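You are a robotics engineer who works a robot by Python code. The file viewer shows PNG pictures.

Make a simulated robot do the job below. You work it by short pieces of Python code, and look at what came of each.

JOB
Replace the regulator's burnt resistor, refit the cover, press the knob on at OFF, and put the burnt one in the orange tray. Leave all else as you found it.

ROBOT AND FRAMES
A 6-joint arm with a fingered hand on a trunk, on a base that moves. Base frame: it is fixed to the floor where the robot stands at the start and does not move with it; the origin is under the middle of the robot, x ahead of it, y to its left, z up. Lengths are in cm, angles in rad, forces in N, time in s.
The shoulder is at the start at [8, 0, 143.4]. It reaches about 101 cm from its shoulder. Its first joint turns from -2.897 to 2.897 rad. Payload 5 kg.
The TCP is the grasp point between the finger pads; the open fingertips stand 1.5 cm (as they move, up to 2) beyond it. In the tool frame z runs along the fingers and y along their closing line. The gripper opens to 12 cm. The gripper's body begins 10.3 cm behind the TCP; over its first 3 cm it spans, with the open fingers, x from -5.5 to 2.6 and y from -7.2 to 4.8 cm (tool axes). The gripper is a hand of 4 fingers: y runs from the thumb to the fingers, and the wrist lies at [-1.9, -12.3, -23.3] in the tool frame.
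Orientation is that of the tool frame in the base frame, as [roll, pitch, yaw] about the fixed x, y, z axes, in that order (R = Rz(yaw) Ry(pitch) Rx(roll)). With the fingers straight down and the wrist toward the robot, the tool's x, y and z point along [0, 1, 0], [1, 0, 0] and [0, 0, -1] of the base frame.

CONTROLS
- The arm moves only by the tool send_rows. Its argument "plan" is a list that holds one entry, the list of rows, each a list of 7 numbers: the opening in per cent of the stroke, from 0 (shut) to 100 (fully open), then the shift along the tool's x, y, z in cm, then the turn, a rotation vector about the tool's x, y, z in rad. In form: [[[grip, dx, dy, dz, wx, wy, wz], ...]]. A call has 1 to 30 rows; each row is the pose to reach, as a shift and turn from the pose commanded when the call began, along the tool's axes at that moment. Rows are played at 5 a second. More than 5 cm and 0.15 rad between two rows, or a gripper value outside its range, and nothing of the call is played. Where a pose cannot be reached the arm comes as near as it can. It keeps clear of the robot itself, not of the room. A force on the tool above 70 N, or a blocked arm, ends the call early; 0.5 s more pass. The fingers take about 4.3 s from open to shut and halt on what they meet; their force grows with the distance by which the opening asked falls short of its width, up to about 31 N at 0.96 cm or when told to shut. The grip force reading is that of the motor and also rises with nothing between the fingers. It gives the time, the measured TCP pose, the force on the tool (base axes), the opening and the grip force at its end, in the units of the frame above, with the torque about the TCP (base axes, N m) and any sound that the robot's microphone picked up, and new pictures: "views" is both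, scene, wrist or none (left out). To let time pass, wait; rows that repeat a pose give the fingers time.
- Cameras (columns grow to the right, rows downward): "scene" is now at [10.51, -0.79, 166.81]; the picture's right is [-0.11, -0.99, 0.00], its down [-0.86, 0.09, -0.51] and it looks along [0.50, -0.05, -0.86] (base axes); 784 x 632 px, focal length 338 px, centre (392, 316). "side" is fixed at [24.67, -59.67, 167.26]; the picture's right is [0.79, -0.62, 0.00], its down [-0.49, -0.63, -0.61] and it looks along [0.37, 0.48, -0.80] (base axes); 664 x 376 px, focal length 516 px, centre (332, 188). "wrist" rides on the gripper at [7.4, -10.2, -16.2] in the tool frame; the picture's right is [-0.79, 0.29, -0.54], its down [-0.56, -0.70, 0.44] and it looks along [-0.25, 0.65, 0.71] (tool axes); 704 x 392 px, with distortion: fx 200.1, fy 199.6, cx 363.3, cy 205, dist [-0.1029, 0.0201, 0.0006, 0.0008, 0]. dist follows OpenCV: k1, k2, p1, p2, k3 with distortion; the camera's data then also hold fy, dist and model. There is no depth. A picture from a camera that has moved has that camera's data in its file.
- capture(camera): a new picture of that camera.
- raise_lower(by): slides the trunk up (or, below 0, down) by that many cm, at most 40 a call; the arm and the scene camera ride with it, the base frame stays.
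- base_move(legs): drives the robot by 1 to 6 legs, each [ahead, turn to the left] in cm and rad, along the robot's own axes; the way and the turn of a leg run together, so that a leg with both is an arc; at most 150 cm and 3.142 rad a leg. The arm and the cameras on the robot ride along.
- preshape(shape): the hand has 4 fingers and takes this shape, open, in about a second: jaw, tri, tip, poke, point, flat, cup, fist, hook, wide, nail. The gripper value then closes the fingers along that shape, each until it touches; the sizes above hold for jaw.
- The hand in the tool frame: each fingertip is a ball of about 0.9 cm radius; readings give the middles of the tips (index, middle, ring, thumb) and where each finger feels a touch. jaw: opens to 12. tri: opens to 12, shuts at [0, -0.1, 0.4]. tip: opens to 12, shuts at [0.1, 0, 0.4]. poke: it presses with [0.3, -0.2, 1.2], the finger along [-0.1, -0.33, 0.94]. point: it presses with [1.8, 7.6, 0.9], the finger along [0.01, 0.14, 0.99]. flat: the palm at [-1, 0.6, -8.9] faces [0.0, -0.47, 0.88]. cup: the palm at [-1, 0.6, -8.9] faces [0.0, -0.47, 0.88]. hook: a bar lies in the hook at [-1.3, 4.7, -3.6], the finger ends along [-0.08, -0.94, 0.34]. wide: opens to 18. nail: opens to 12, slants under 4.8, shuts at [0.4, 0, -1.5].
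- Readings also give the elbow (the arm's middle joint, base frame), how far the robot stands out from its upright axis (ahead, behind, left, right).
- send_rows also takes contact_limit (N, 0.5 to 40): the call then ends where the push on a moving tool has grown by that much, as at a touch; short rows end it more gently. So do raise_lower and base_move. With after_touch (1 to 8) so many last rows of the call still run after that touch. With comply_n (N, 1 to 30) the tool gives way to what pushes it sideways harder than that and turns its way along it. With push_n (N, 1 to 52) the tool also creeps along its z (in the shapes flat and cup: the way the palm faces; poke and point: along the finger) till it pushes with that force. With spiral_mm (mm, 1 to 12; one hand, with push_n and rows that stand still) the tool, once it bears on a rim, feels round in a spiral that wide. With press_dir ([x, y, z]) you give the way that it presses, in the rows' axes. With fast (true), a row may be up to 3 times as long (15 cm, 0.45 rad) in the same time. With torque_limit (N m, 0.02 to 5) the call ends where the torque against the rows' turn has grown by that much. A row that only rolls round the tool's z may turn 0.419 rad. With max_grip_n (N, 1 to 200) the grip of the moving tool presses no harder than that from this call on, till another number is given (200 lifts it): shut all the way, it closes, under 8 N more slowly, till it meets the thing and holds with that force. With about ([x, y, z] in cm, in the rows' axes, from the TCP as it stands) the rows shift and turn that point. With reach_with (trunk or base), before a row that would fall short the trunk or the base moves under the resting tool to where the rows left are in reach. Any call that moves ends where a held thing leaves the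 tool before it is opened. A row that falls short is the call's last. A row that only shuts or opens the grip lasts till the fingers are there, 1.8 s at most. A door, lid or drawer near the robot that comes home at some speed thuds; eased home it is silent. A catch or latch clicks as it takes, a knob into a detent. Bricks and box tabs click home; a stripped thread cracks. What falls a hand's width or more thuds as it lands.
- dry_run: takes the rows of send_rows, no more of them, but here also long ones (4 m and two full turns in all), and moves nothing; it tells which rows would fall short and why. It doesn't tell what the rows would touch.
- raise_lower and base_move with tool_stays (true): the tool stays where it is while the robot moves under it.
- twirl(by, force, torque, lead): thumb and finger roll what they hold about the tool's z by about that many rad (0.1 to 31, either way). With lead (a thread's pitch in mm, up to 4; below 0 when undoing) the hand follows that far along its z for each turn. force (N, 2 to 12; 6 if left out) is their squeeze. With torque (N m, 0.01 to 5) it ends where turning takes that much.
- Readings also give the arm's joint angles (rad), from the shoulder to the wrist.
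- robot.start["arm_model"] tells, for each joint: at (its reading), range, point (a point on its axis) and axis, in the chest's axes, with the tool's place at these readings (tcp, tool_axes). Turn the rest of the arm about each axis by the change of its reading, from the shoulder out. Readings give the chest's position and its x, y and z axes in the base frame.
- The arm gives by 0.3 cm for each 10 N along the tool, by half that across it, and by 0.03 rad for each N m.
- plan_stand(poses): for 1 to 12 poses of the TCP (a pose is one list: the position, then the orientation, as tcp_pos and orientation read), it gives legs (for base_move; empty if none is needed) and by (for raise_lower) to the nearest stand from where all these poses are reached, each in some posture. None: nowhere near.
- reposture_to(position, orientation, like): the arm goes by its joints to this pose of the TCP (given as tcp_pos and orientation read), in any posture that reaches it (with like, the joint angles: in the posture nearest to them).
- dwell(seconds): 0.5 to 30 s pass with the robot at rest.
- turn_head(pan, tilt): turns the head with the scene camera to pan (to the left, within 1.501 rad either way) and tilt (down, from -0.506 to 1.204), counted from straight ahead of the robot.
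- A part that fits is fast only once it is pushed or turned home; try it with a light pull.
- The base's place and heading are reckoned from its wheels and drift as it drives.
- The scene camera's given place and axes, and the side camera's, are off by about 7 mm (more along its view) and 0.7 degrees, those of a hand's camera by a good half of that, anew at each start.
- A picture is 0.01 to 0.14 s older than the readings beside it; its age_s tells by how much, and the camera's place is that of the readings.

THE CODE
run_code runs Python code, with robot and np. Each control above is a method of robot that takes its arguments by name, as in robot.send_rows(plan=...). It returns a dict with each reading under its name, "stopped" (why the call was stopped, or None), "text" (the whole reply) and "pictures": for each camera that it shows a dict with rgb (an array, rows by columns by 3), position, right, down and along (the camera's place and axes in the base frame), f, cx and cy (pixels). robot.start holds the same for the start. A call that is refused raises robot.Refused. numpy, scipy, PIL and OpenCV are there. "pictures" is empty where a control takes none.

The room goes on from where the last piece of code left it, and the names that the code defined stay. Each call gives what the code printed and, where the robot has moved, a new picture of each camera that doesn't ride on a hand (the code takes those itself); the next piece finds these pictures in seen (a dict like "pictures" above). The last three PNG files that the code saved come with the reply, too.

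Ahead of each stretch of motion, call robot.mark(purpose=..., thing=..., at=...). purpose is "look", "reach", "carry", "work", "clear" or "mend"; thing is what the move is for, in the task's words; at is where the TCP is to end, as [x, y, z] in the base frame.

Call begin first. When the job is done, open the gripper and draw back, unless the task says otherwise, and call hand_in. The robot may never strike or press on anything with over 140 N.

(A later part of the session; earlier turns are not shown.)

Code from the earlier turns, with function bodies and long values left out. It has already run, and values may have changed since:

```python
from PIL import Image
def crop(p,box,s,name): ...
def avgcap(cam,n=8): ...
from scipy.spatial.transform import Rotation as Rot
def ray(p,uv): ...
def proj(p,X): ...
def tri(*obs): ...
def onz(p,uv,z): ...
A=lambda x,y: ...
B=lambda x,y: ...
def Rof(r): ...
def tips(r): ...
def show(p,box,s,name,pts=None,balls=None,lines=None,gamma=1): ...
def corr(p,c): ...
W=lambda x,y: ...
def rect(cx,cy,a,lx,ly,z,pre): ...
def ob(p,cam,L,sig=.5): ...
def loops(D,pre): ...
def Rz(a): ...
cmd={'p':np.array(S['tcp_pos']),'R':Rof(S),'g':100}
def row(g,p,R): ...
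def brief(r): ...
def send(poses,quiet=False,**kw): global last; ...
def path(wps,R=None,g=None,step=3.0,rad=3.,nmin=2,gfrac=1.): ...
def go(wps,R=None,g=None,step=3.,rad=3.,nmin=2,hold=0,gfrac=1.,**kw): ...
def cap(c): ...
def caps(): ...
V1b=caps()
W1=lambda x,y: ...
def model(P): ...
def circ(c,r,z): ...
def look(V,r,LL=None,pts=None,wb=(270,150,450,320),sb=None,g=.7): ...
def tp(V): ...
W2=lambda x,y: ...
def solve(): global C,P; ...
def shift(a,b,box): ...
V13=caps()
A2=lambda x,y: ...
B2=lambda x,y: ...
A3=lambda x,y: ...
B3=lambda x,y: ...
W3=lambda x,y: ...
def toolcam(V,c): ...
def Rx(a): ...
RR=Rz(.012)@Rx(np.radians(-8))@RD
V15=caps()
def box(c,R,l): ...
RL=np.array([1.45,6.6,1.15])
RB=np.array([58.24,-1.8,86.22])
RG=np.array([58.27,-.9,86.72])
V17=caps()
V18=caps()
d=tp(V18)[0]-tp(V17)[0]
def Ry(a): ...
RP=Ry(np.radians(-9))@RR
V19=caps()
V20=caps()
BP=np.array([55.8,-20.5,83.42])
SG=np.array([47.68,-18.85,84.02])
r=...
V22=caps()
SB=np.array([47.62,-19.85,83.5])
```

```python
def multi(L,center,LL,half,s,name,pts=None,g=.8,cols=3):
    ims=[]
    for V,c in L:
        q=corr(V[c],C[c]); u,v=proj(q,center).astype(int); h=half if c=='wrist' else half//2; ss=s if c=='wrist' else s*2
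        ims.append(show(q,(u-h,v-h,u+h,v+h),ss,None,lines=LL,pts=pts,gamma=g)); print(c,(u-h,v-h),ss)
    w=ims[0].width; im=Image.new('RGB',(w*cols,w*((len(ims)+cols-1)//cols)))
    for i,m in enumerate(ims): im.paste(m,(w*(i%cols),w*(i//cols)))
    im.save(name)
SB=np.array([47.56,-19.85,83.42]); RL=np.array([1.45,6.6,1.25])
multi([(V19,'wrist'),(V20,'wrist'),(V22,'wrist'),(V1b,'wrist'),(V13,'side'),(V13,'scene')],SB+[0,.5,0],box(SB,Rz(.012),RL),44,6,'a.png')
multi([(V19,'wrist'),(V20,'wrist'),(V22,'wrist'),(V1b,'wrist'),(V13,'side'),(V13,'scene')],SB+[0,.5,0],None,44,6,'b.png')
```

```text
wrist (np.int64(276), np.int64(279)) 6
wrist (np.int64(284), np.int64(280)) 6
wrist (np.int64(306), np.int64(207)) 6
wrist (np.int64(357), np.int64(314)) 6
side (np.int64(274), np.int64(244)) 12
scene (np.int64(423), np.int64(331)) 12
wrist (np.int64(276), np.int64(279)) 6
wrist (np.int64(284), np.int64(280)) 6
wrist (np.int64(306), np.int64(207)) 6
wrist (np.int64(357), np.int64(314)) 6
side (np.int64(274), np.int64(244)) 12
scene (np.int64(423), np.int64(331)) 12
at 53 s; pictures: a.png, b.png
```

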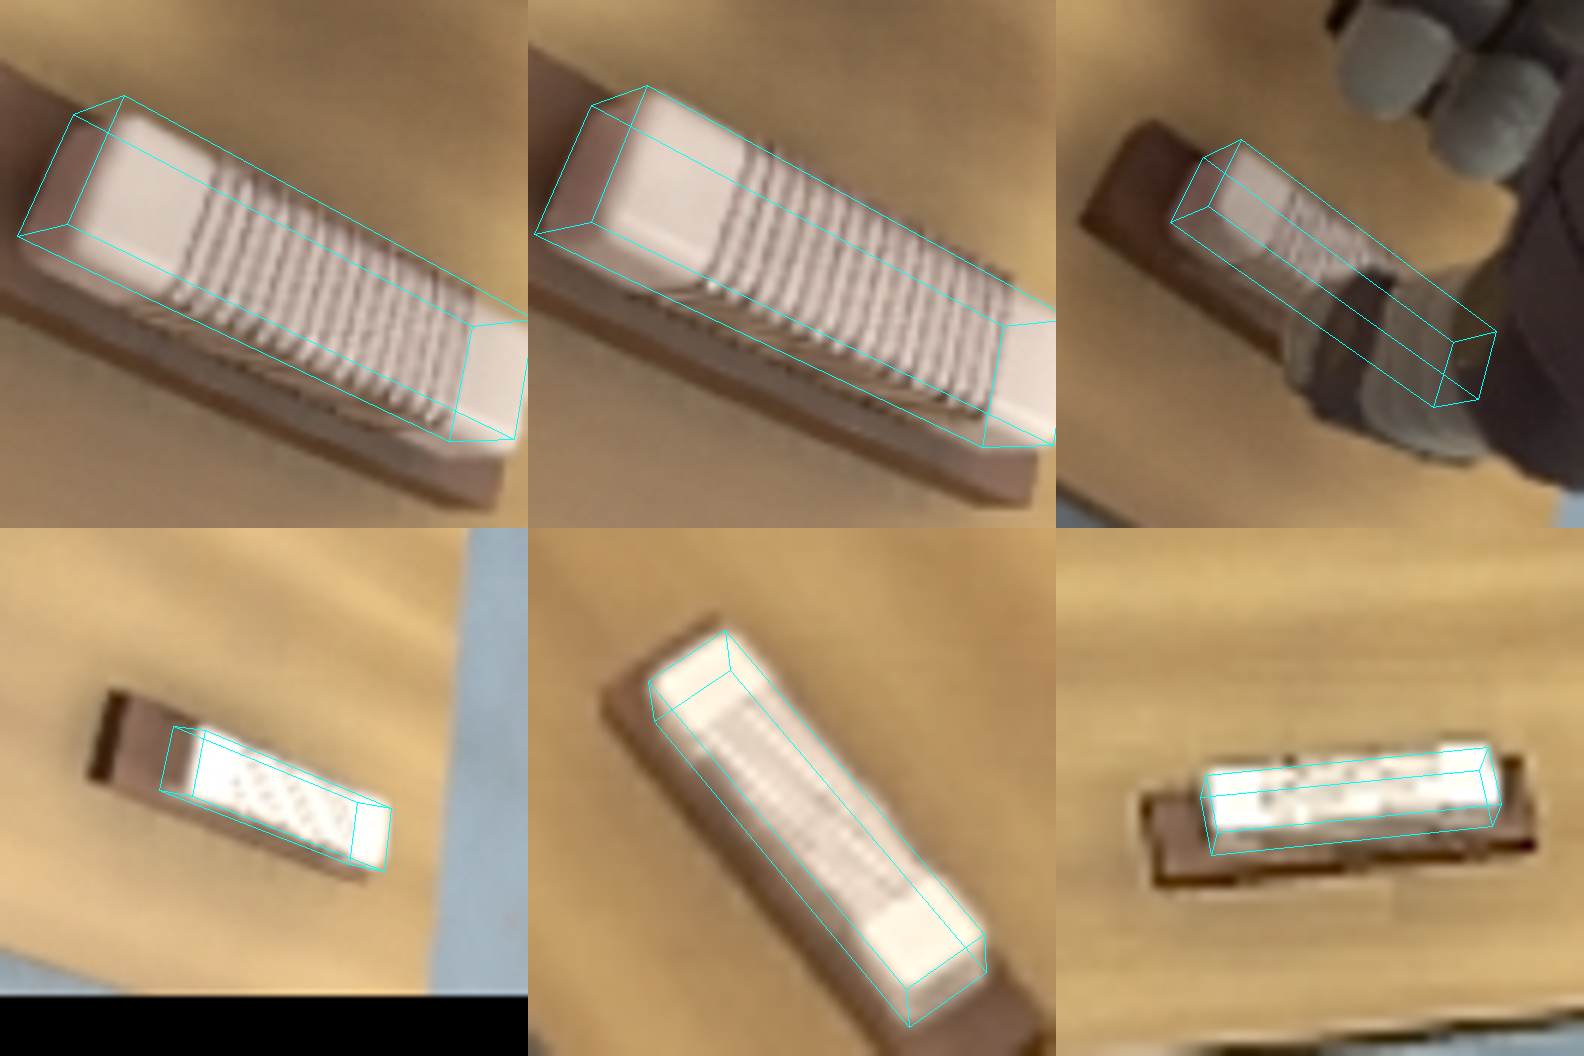

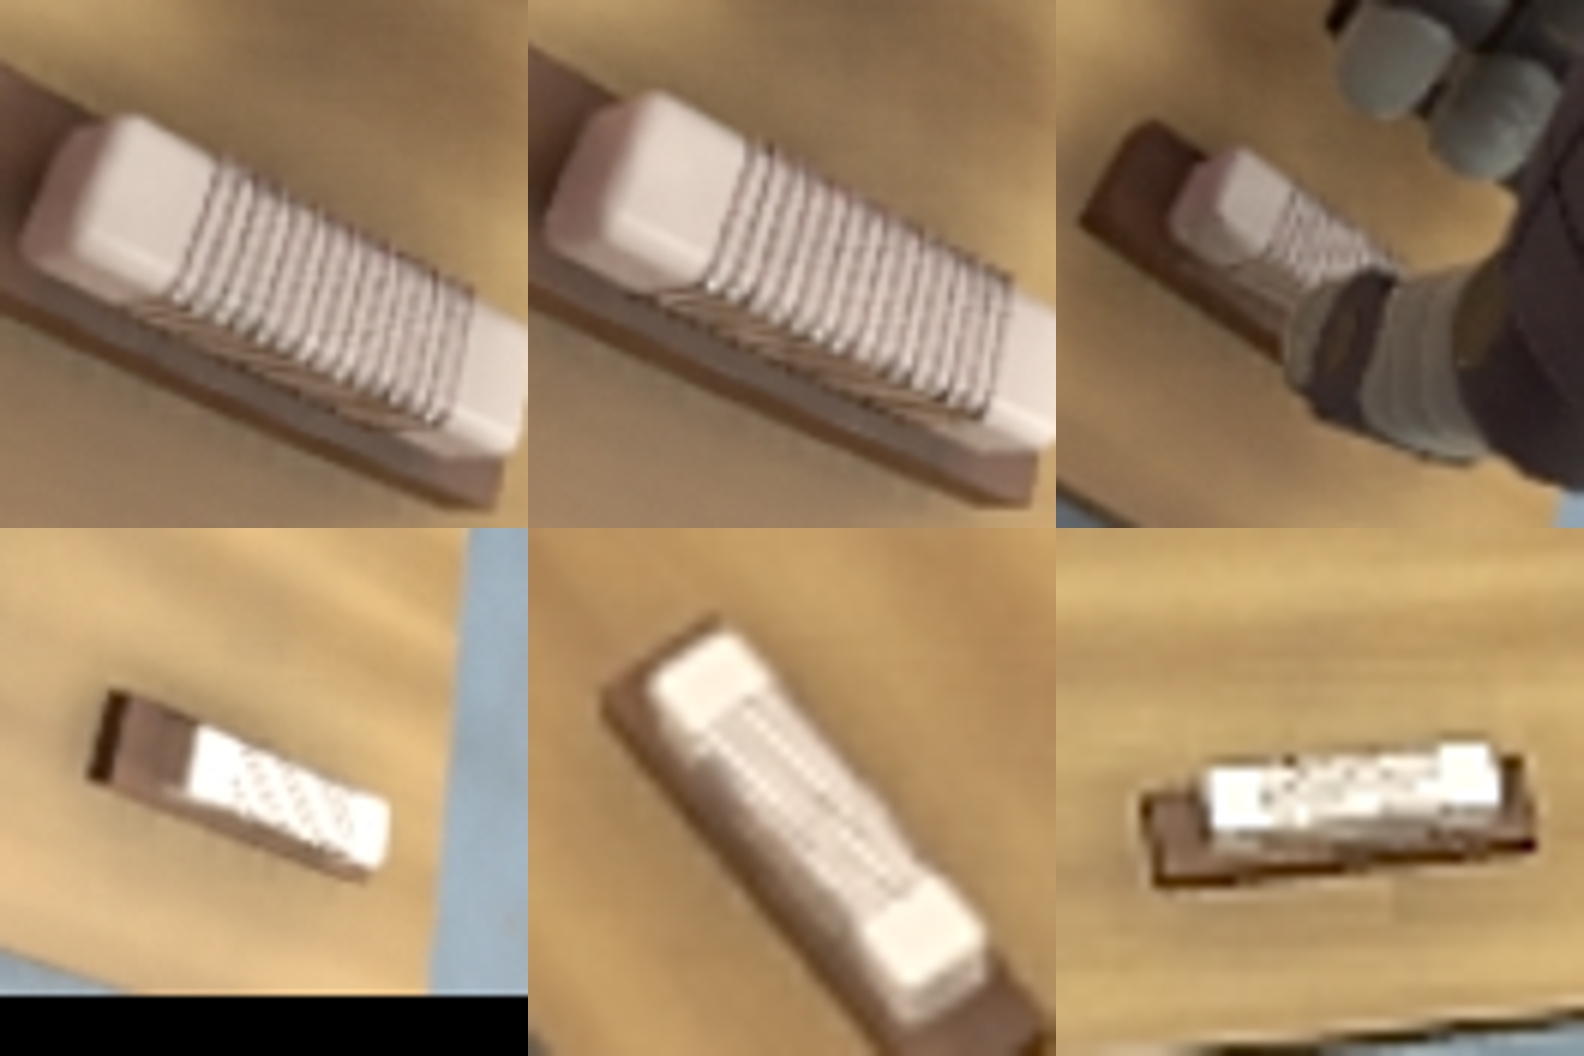

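```python
SG=np.array([47.6,-18.9,83.88]); SB=np.array([47.52,-19.87,83.36]); RL=np.array([1.5,6.6,1.35])
r=go([SG],step=1.,contact_limit=3)
V23=caps()
if not r['stopped']:
    r=send([(0,SG,RR),(0,SG,RR)],max_grip_n=22)
V24=caps(); r24=r; print(tp(V24)[0])
multi([(V23,'wrist'),(V24,'wrist'),(V24,'side')],SB+[0,1,0],box(SB,Rz(.012),RL),40,7,'a.png')
multi([(V23,'wrist'),(V24,'wrist'),(V24,'side')],SB+[0,1,0],None,40,7,'b.png')
```

```text
t 54.5 stop None tcp [47.78, -18.68, 83.84] ori [3.139, 0.136, 1.582] F [0.7, 0.4, -0.8] T [-0.02, 0.03, -0.01] w 2.97 ff 0.0
    fingertips: [[1.09, 2.39, 0.51], [-1.24, 2.35, 0.38], [-3.38, -0.84, -6.47], [0.05, -2.37, 0.3]]
    joint angles: [0.574, -0.127, 0.0, 1.95, 0.262, -1.213, -0.644]
    joints allow a turn about the tool's z of: [2.269, -1.396]
t 56.4 stop None tcp [47.78, -18.69, 83.84] ori [3.139, 0.136, 1.582] F [-0.2, 0.8, 0.2] T [0.01, 0.03, 0.03] w 1.14 ff 22.1
    mean force: [0.0, -0.03, 0.07]
    fingertips: [[1.1, 1.43, 0.48], [-1.1, 1.25, 0.32], [-3.27, -0.69, -7.41], [0.12, -1.71, 0.37]]
    touch: [[1.13, 0.71, 0.51], [-1.03, 0.69, 0.45], -, [-0.1, -0.85, 0.27]]
    joint angles: [0.574, -0.127, 0.0, 1.95, 0.262, -1.213, -0.644]
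    joints allow a turn about the tool's z of: [2.269, -1.396]
[ 47.75 -18.79  83.78]
wrist (np.int64(321), np.int64(204)) 7
wrist (np.int64(321), np.int64(204)) 7
side (np.int64(274), np.int64(245)) 14
wrist (np.int64(321), np.int64(204)) 7
wrist (np.int64(321), np.int64(204)) 7
side (np.int64(274), np.int64(245)) 14
at 56 s; pictures: scene, side, a.png, b.png
```

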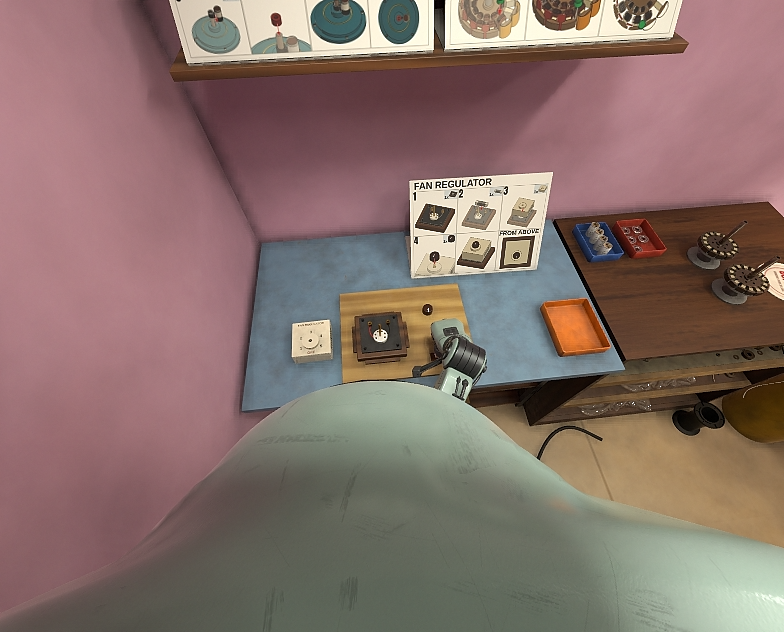

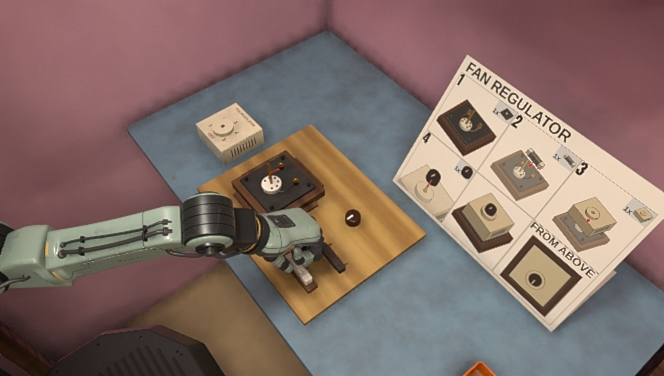

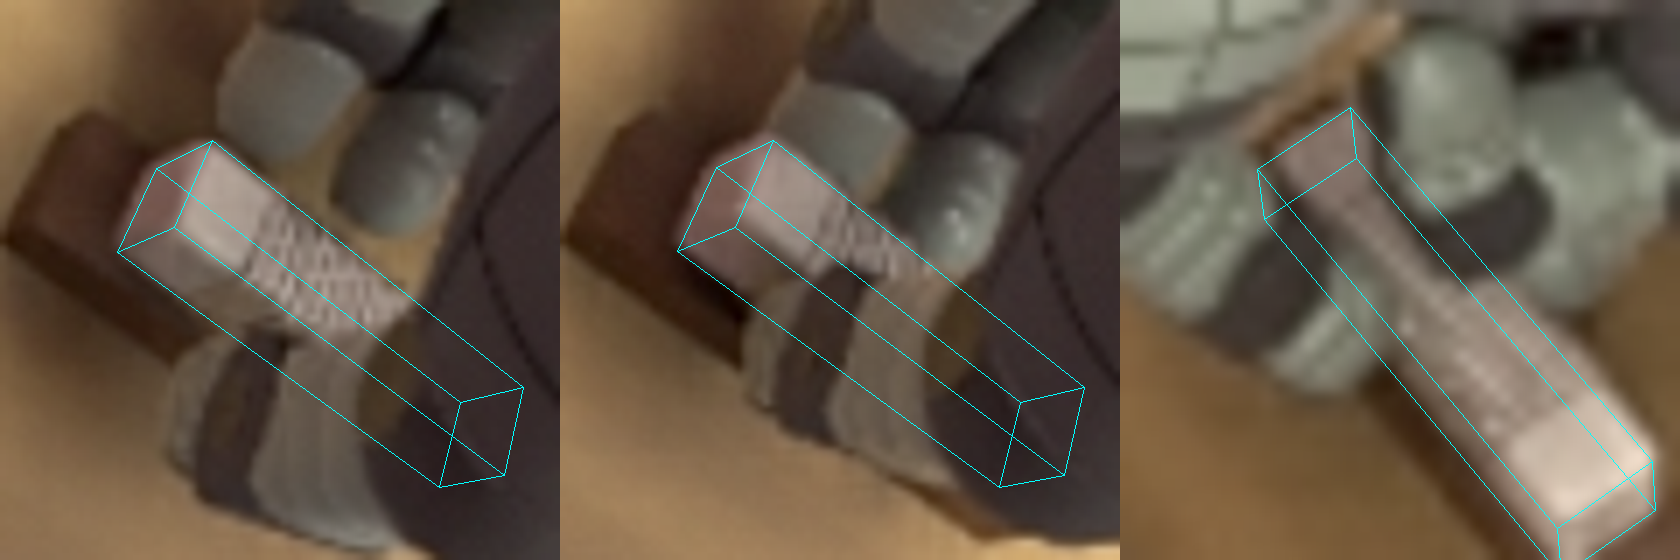

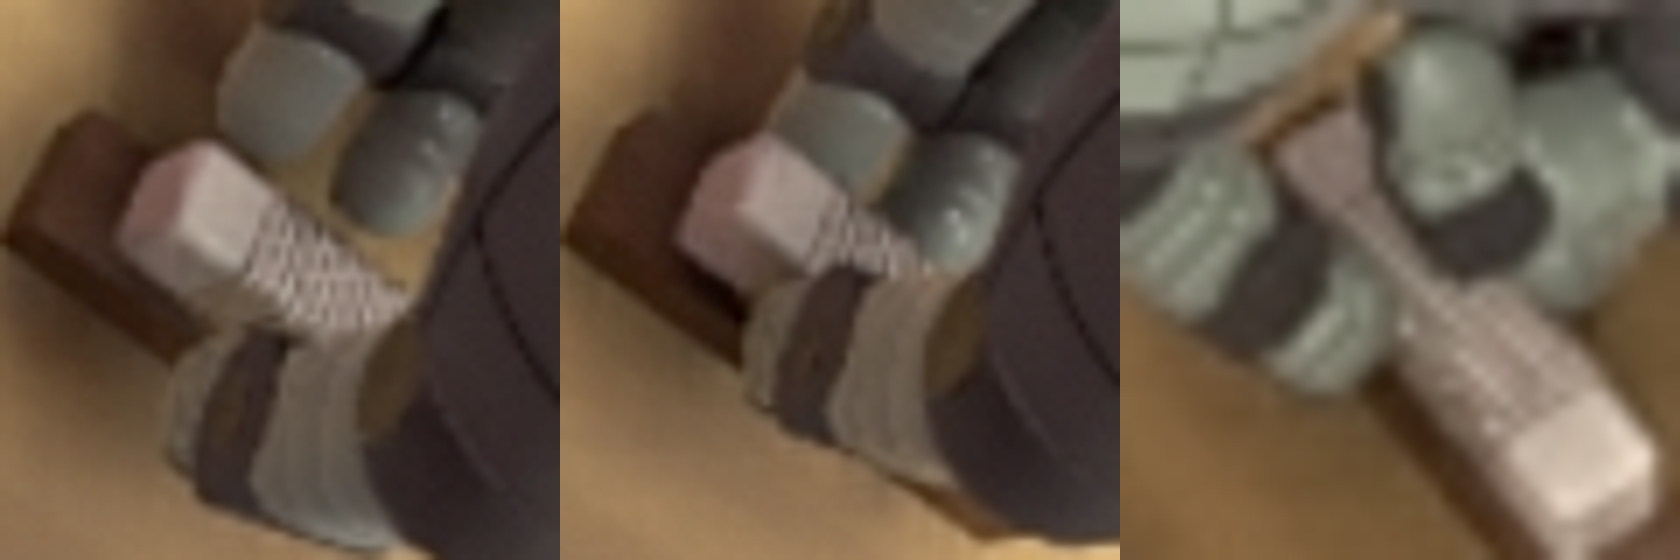

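```python
robot.mark(purpose='carry',thing='new resistor',at=[58.27,-.75,86.7])
r=send([(0,SG+[.08,.06,z],RR) for z in (.3,.7,1.2,1.7)],contact_limit=15)
V25=caps()
if not r['stopped'] and r['finger_force']>10:
    r=go([(47.7,-18.8,91),(58.3,-5,96),(58.27,-.8,94),(58.22,-.82,88.5)],step=3.,rad=4)
V26=caps(); r26=r; print(tp(V26)[0])
# resistor pose in the tool frame while the burnt one was seated
p17,R17=tp(V17); RB=np.array([58.2,-1.78,86.17])
def held(V): p,R=tp(V); return p+R@R17.T@(RB-p17), R@R17.T@Rz(.012)
c,Rr=held(V26)
multi([(V26,'wrist'),(V26,'side')],c+[0,.5,-1],box(c,Rr,RL),50,8,'a.png',cols=2,g=.65)
ims=[show(V['wrist'],(325,205,385,265),9,None,gamma=.55) for V in (V18,V24,V26)]
im=Image.new('RGB',(1620,540))
for i,m in enumerate(ims): im.paste(m,(540*i,0))
im.save('b.png')
```

```text
t 57.6 stop None tcp [47.68, -18.85, 85.68] ori [3.139, 0.136, 1.582] F [-0.6, 0.1, -0.1] T [0.05, 0.01, -0.03] w 1.13 ff 22.4
    fingertips: [[1.12, 1.29, 0.48], [-1.1, 1.25, 0.32], [-3.33, -0.46, -7.85], [0.12, -1.71, 0.37]]
    touch: [[1.17, 0.71, 0.51], [-1.0, 0.68, 0.45], -, [0.12, -0.93, 0.21]]
    joint angles: [0.572, -0.12, 0.0, 1.995, 0.257, -1.264, -0.628]
    joints allow a turn about the tool's z of: [2.094, -1.396]
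t 60.8 stop None tcp [58.39, -0.71, 88.52] ori [3.141, 0.136, 1.582] F [-0.5, -0.4, -0.8] T [0.03, 0.0, 0.01] w 1.13 ff 22.2
    fingertips: [[1.12, 1.29, 0.48], [-1.1, 1.25, 0.32], [-3.33, -0.46, -7.85], [0.12, -1.71, 0.37]]
    touch: [[1.09, 0.67, 0.5], [-0.98, 0.72, 0.37], -, [0.1, -0.89, 0.28]]
    joint angles: [-0.012, 0.026, 0.0, 1.927, -0.113, -1.304, -0.051]
    joints allow a turn about the tool's z of: [1.745, -1.745]
[58.21 -0.65 88.55]
wrist (np.int64(308), np.int64(198)) 8
side (np.int64(261), np.int64(141)) 16
at 61 s; pictures: scene, side, a.png, b.png
```

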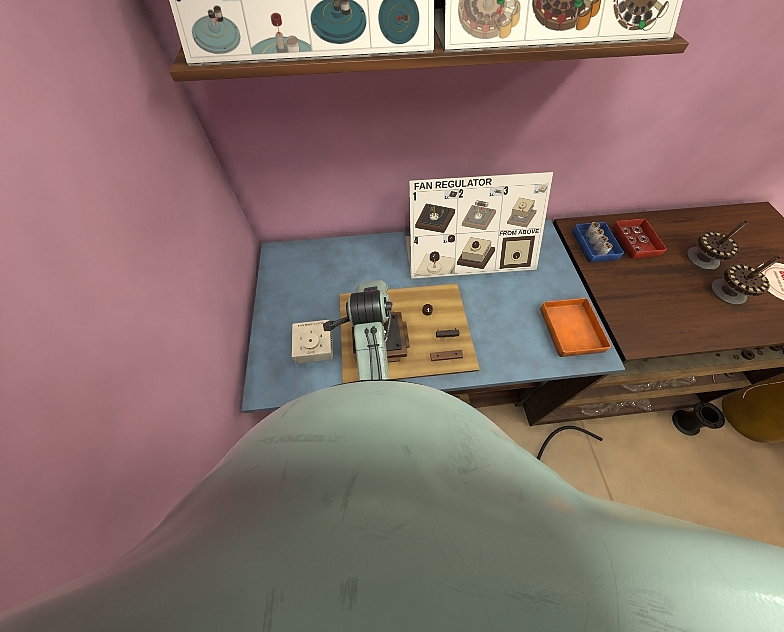

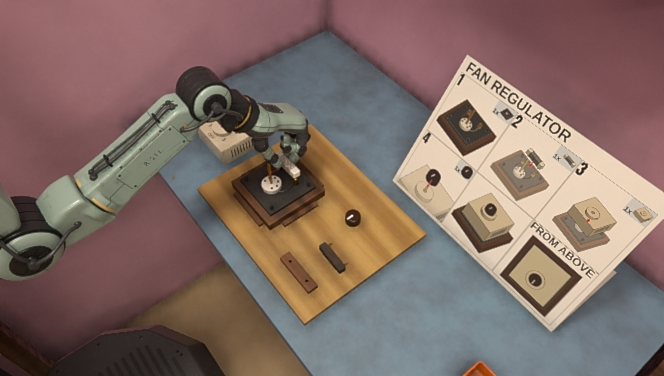

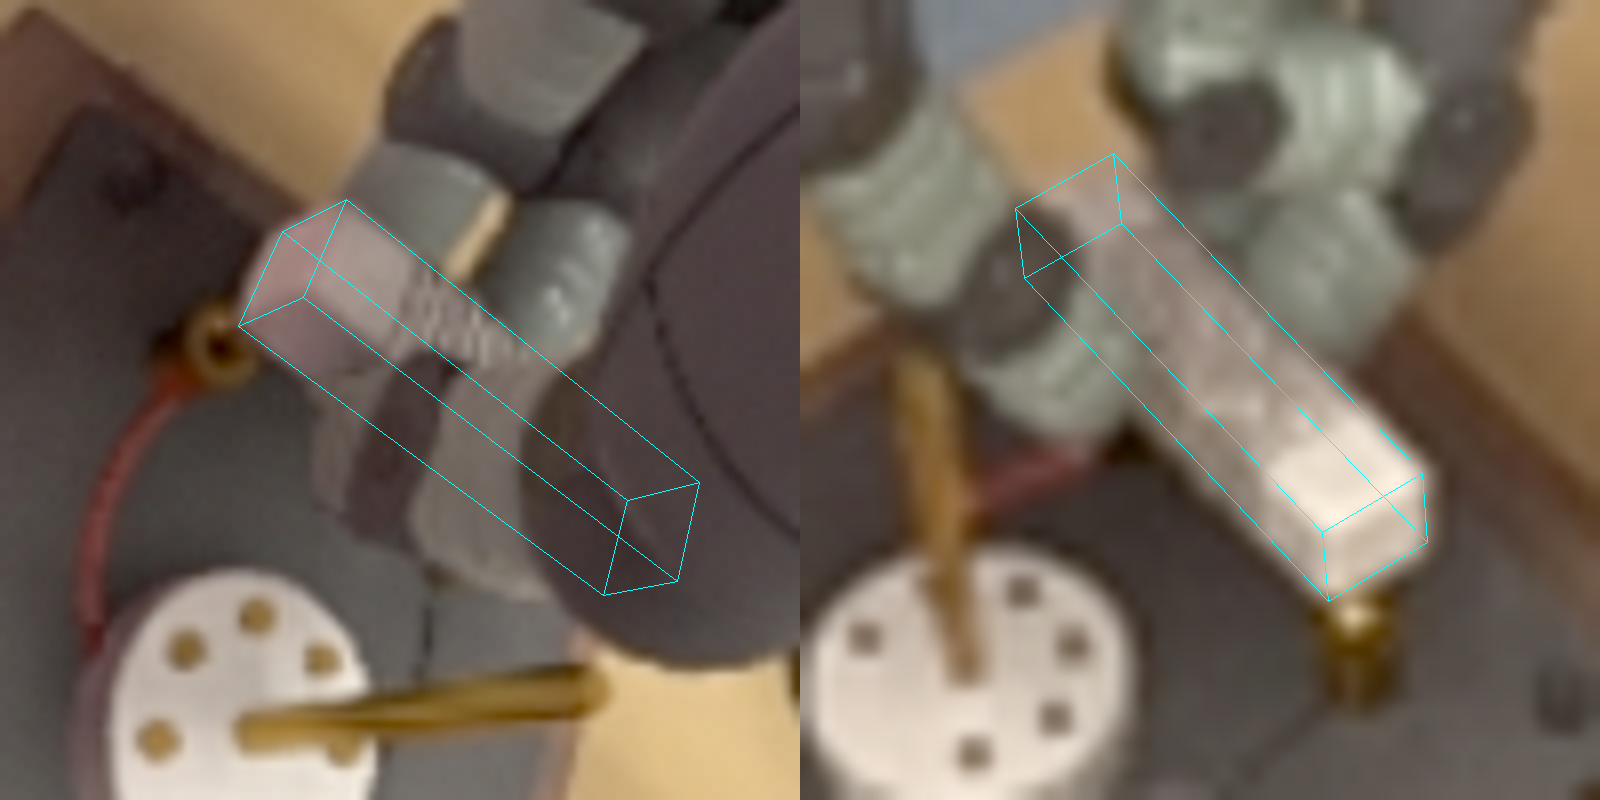

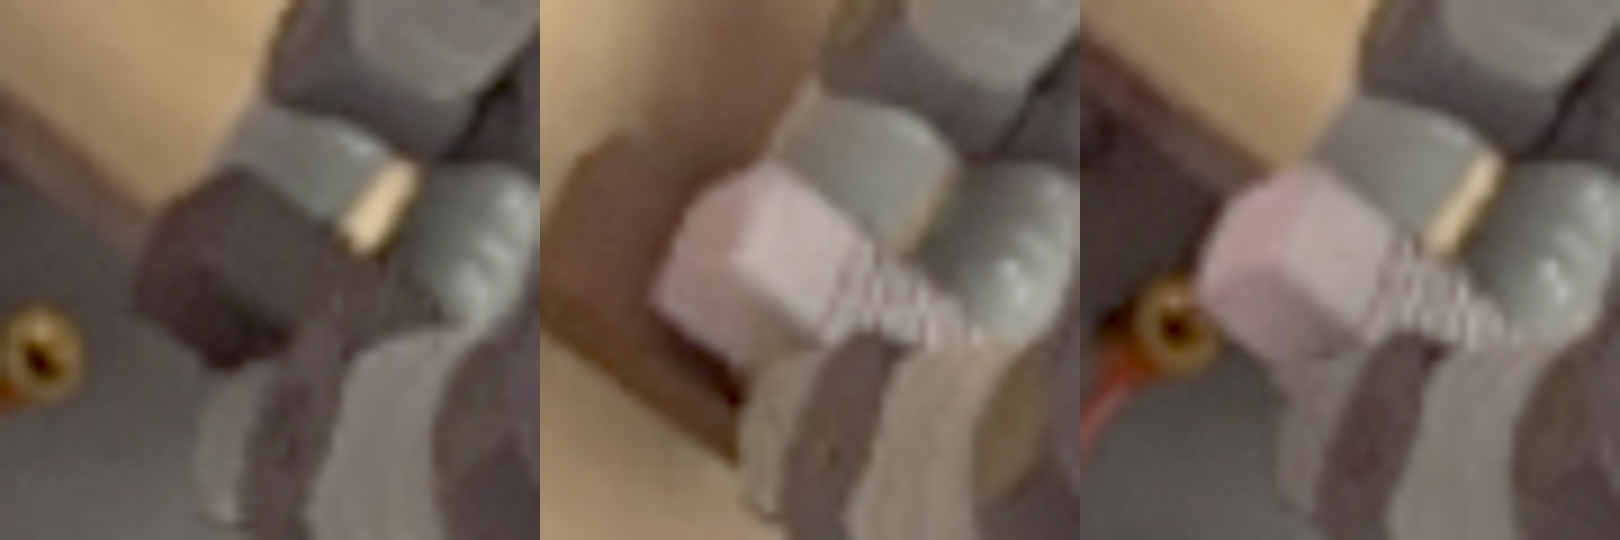

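```python
bx=(238,178,285,222)
for n,V in (('V13',V13),('V15',V15),('V18',V18),('V26',V26)): print(n,shift(V17['side'],V['side'],bx))
sL=tri((corr(V18['wrist'],C['wrist']),(310+274/14,200+620/14)),(corr(V26['wrist'],C['wrist']),(308+225/8,198+343/8)),(corr(V20['scene'],C['scene']),A2(373,350)))
print(sL)
for V,uv in ((V18,(310+274/14,200+620/14)),(V26,(308+225/8,198+343/8))): print(onz(corr(V['wrist'],C['wrist']),uv,85.5))
print(onz(corr(V20['scene'],C['scene']),A2(373,350),85.5),onz(corr(V20['scene'],C['scene']),A2(645,321),85.5))
socks=[RB+Rz(.012)@[0,s*2.55,-.67] for s in (1,-1)]; print(socks)
LL=[circ(s,.55,s[2]) for s in socks]
multi([(V18,'wrist'),(V26,'wrist'),(V22,'wrist'),(V22,'side'),(V22,'scene'),(V20,'wrist')],RB+[0,0,-1],LL,40,7,'a.png',g=.6)
multi([(V15,'wrist'),(V17,'wrist'),(V13,'side'),(V17,'side'),(V13,'scene')],RB+[0,0,0],box(RB,Rz(.012),RL),40,7,'b.png',g=.5)
```

```text
V13 (array([-0.1 , -0.16], dtype=float32), 0.959)
V15 (array([-0.02, -0.03], dtype=float32), 0.997)
V18 (array([-0.2 , -0.07], dtype=float32), 0.989)
V26 (array([-0.24, -0.04], dtype=float32), 0.991)
(array([58.07,  0.87, 85.61]), [0.02, 0.04, 0.04])
[58.14  0.8  85.5 ]
[58.18  0.84 85.5 ]
[58.1   0.87 85.5 ] [58.23 -4.31 85.5 ]
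[array([58.17,  0.77, 85.5 ]), array([58.23, -4.33, 85.5 ])]
wrist (np.int64(304), np.int64(216)) 7
wrist (np.int64(312), np.int64(214)) 7
wrist (np.int64(241), np.int64(44)) 7
side (np.int64(268), np.int64(153)) 14
scene (np.int64(359), np.int64(302)) 14
wrist (np.int64(179), np.int64(32)) 7
wrist (np.int64(313), np.int64(214)) 7
wrist (np.int64(328), np.int64(209)) 7
side (np.int64(268), np.int64(150)) 14
side (np.int64(268), np.int64(150)) 14
scene (np.int64(359), np.int64(301)) 14
at 61 s; pictures: a.png, b.png
```

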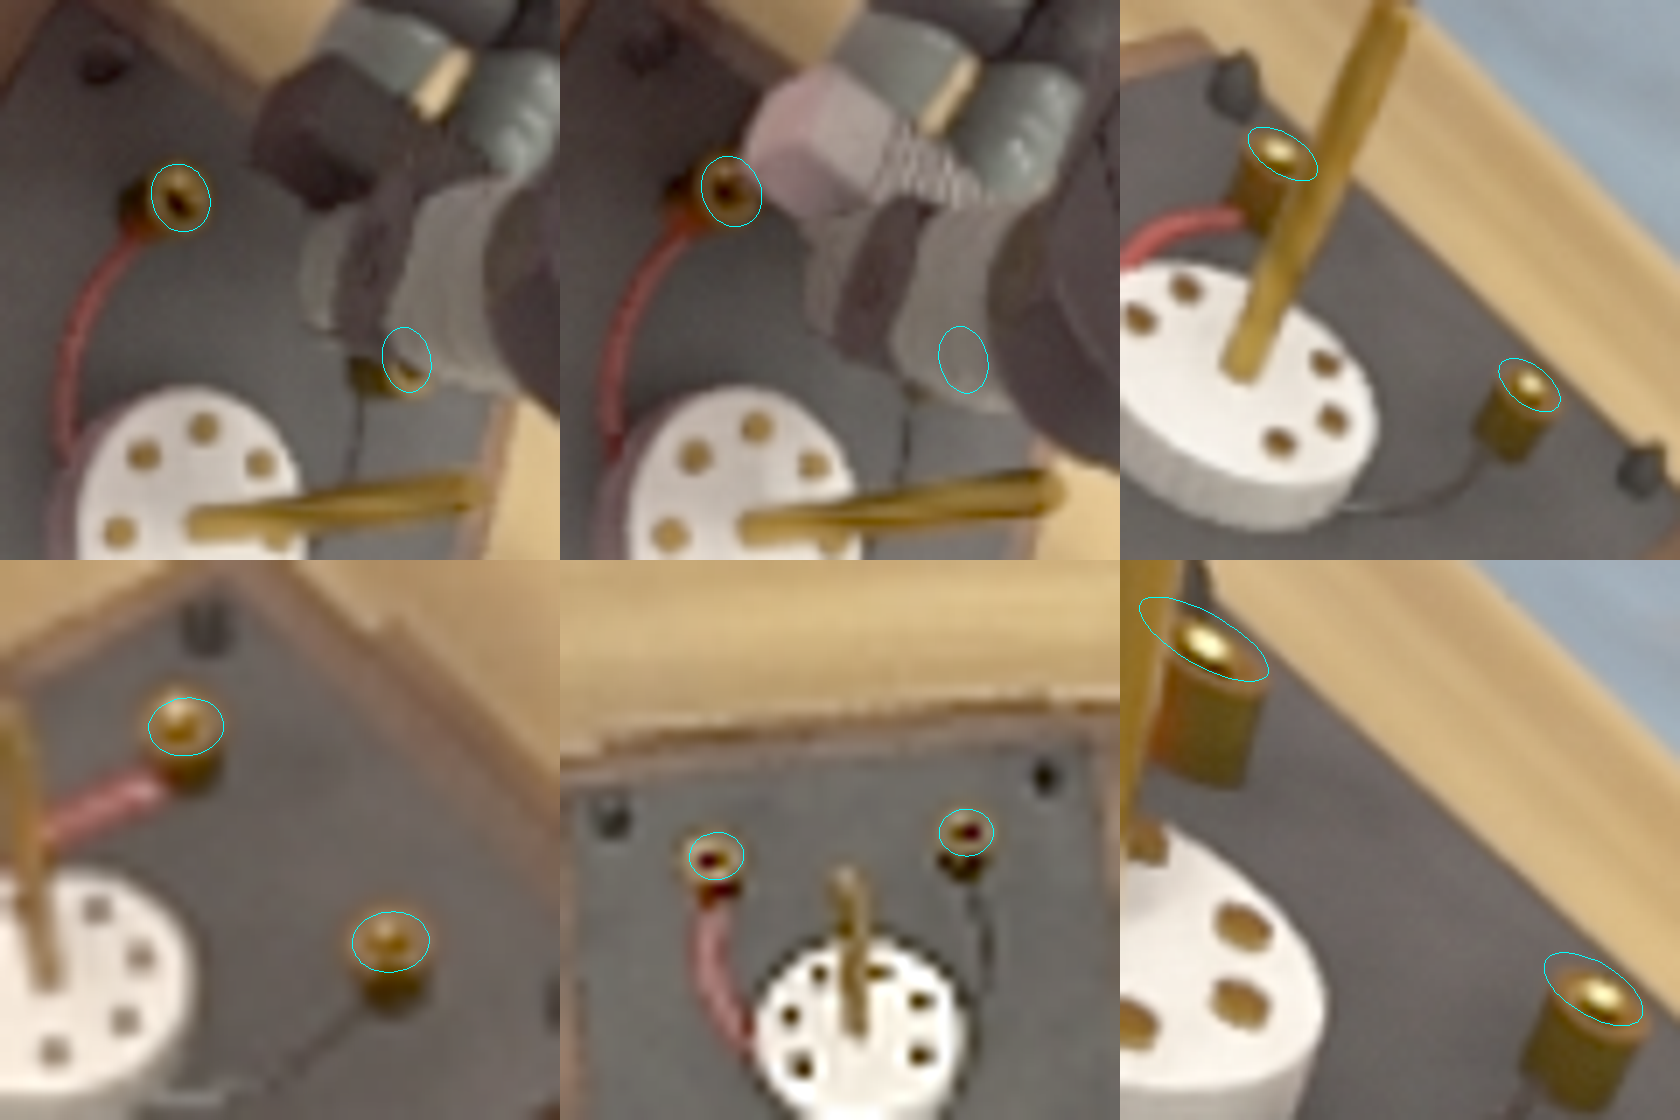

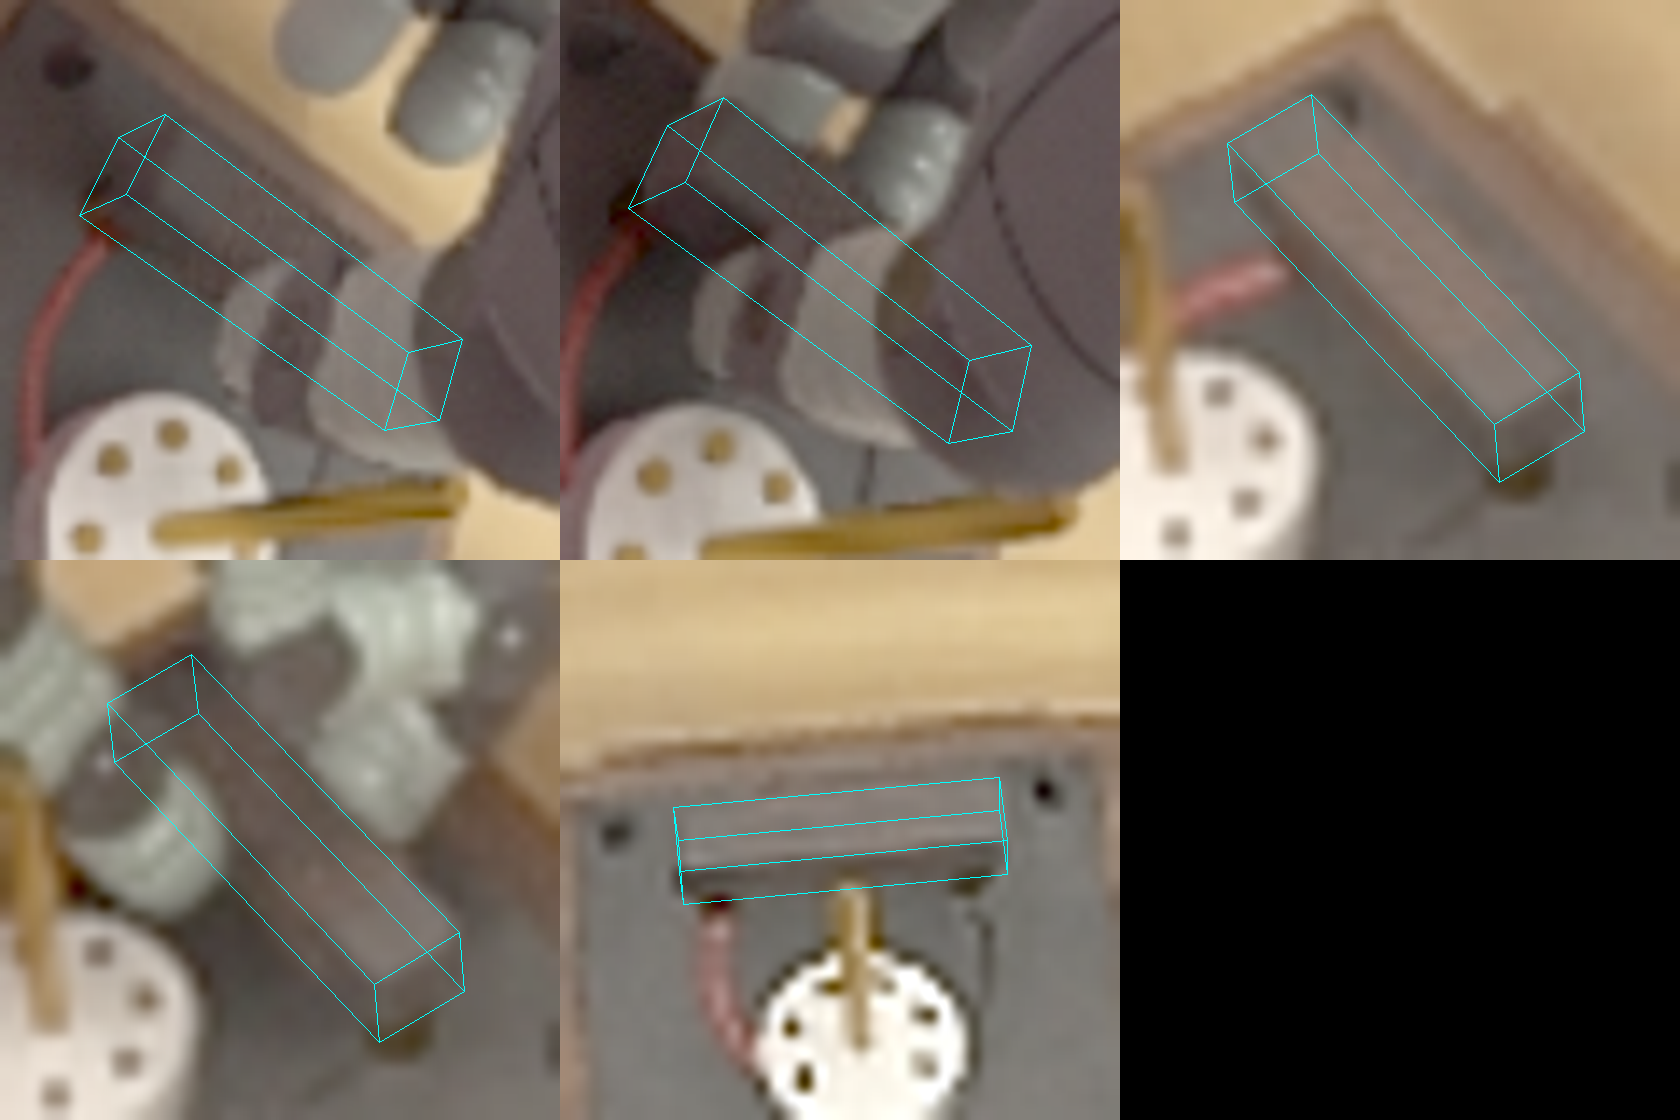

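```python
robot.mark(purpose='work',thing='new resistor',at=[58.26,-.74,86.7])
r=send([(0,np.array([58.26,-.89,z]),RR) for z in (88.2,87.9,87.65,87.4,87.2,87.0,86.85,86.7,86.55,86.4)],contact_limit=9)
V27=caps(); r27=r; print(tp(V27)[0])
RB2=RB+[-.01,.04,0]
multi([(V27,'wrist'),(V27,'side')],RB2+[0,.5,-.5],box(RB2,Rz(.012),RL),50,8,'a.png',cols=2,g=.65)
```

```text
t 63.8 stop stopped in row 10: the force on the tool changed by as much as was asked; the commanded pose now lies on the row's line, as far along as the tool got tcp [58.3, -0.81, 86.84] ori [3.136, 0.137, 1.584] F [0.1, 0.1, 1.3] T [0.0, -0.05, 0.03] w 1.12 ff 21.7
    fingertips: [[1.14, 1.24, 0.53], [-1.04, 1.27, 0.41], [-3.33, -0.46, -7.85], [0.12, -1.71, 0.37]]
    touch: [[1.16, 0.69, 0.53], [-1.12, 0.66, 0.41], -, [0.14, -0.88, 0.38]]
    joint angles: [-0.01, 0.016, 0.0, 1.888, -0.113, -1.25, -0.049]
    joints allow a turn about the tool's z of: [1.745, -1.92]
    heard: snap
    stopped in row 10: the force on the tool changed by as much as was asked; the commanded pose now lies on the row's line, as far along as the tool got
[58.14 -0.78 86.92]
wrist (np.int64(309), np.int64(196)) 8
side (np.int64(261), np.int64(145)) 16
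at 64 s; pictures: scene, side, a.png
```

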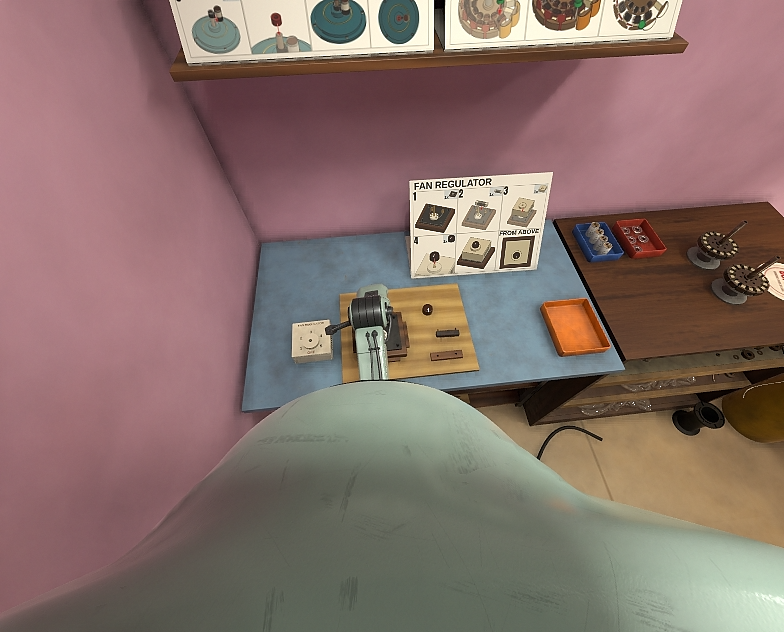

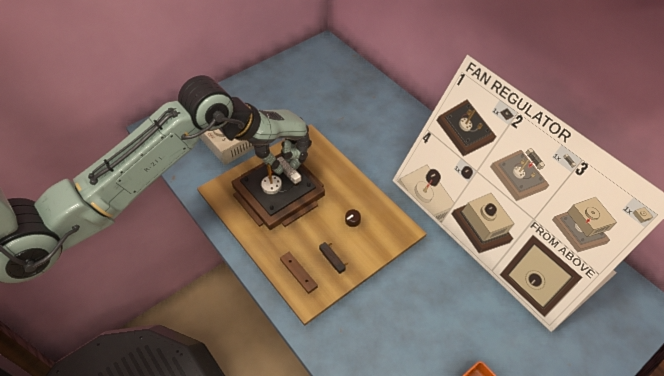

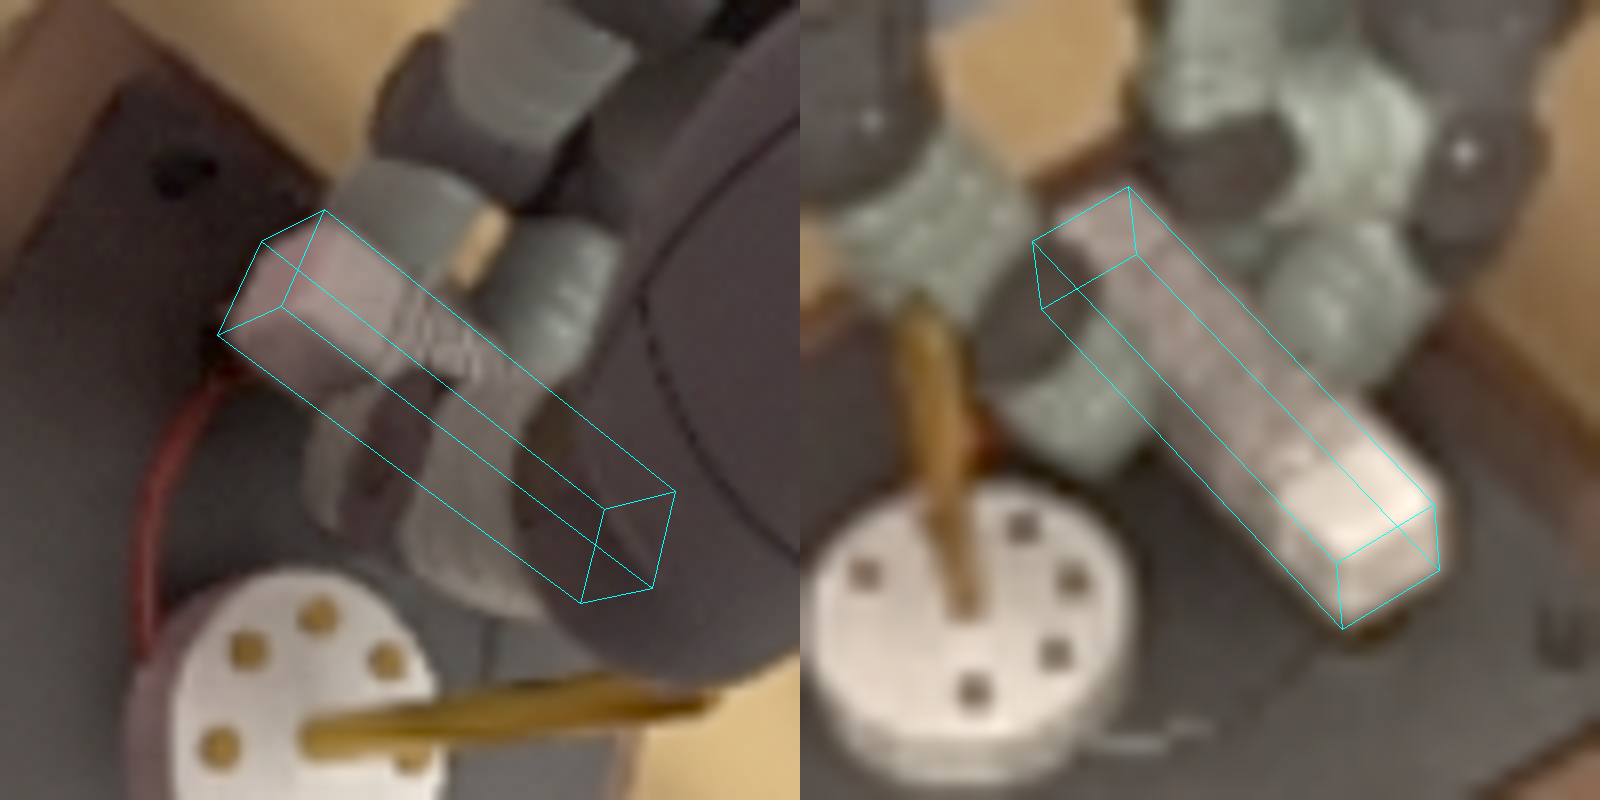

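```python
p0=np.array([58.26,-.89,86.87]); cmd.update(p=p0.copy(),R=RR)
r=send([(0,p0+[0,0,z],RR) for z in (-.2,-.4,-.55,-.55,-.55)],contact_limit=20)
V28=caps(); print(tp(V28)[0])
if not r['stopped']:
    r=send([(0,p0+[0,0,z],RR) for z in (-.25,0,.12,.2,.2,.2)])
V29=caps(); print(tp(V29)[0])
multi([(V28,'wrist'),(V28,'side'),(V29,'wrist'),(V29,'side')],RB2+[0,.5,-.5],box(RB2,Rz(.012),RL),44,7,'a.png',cols=2,g=.65)
```

```text
t 65.0 stop None tcp [58.26, -0.7, 86.72] ori [3.13, 0.136, 1.58] F [-2.4, -1.6, 10.6] T [0.03, 0.01, 0.01] w 1.13 ff 22.2
    mean force: [-1.82, -0.13, 11.35]
    fingertips: [[1.14, 1.24, 0.53], [-1.04, 1.27, 0.41], [-3.33, -0.46, -7.85], [0.12, -1.71, 0.37]]
    touch: [[1.19, 0.76, 0.46], [-1.12, 0.72, 0.33], -, [0.05, -0.92, 0.32]]
    joint angles: [-0.01, 0.014, 0.0, 1.883, -0.115, -1.239, -0.047]
    joints allow a turn about the tool's z of: [1.745, -1.92]
[58.36 -0.63 86.78]
t 66.2 stop None tcp [58.37, -0.79, 86.93] ori [3.136, 0.135, 1.582] F [0.9, -0.7, -1.9] T [0.04, -0.03, 0.04] w 1.12 ff 22.1
    mean force: [1.03, 0.31, -1.38]
    fingertips: [[1.14, 1.24, 0.53], [-1.04, 1.27, 0.41], [-3.33, -0.46, -7.85], [0.12, -1.71, 0.37]]
    touch: [[1.24, 0.63, 0.5], [-1.08, 0.74, 0.28], -, [0.12, -0.89, 0.27]]
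    joint angles: [-0.009, 0.014, 0.0, 1.89, -0.113, -1.25, -0.049]
    joints allow a turn about the tool's z of: [1.745, -1.92]
[58.4  -0.82 86.82]
wrist (np.int64(317), np.int64(205)) 7
side (np.int64(264), np.int64(148)) 14
wrist (np.int64(315), np.int64(204)) 7
side (np.int64(264), np.int64(148)) 14
at 66 s; pictures: scene, side, a.png
```

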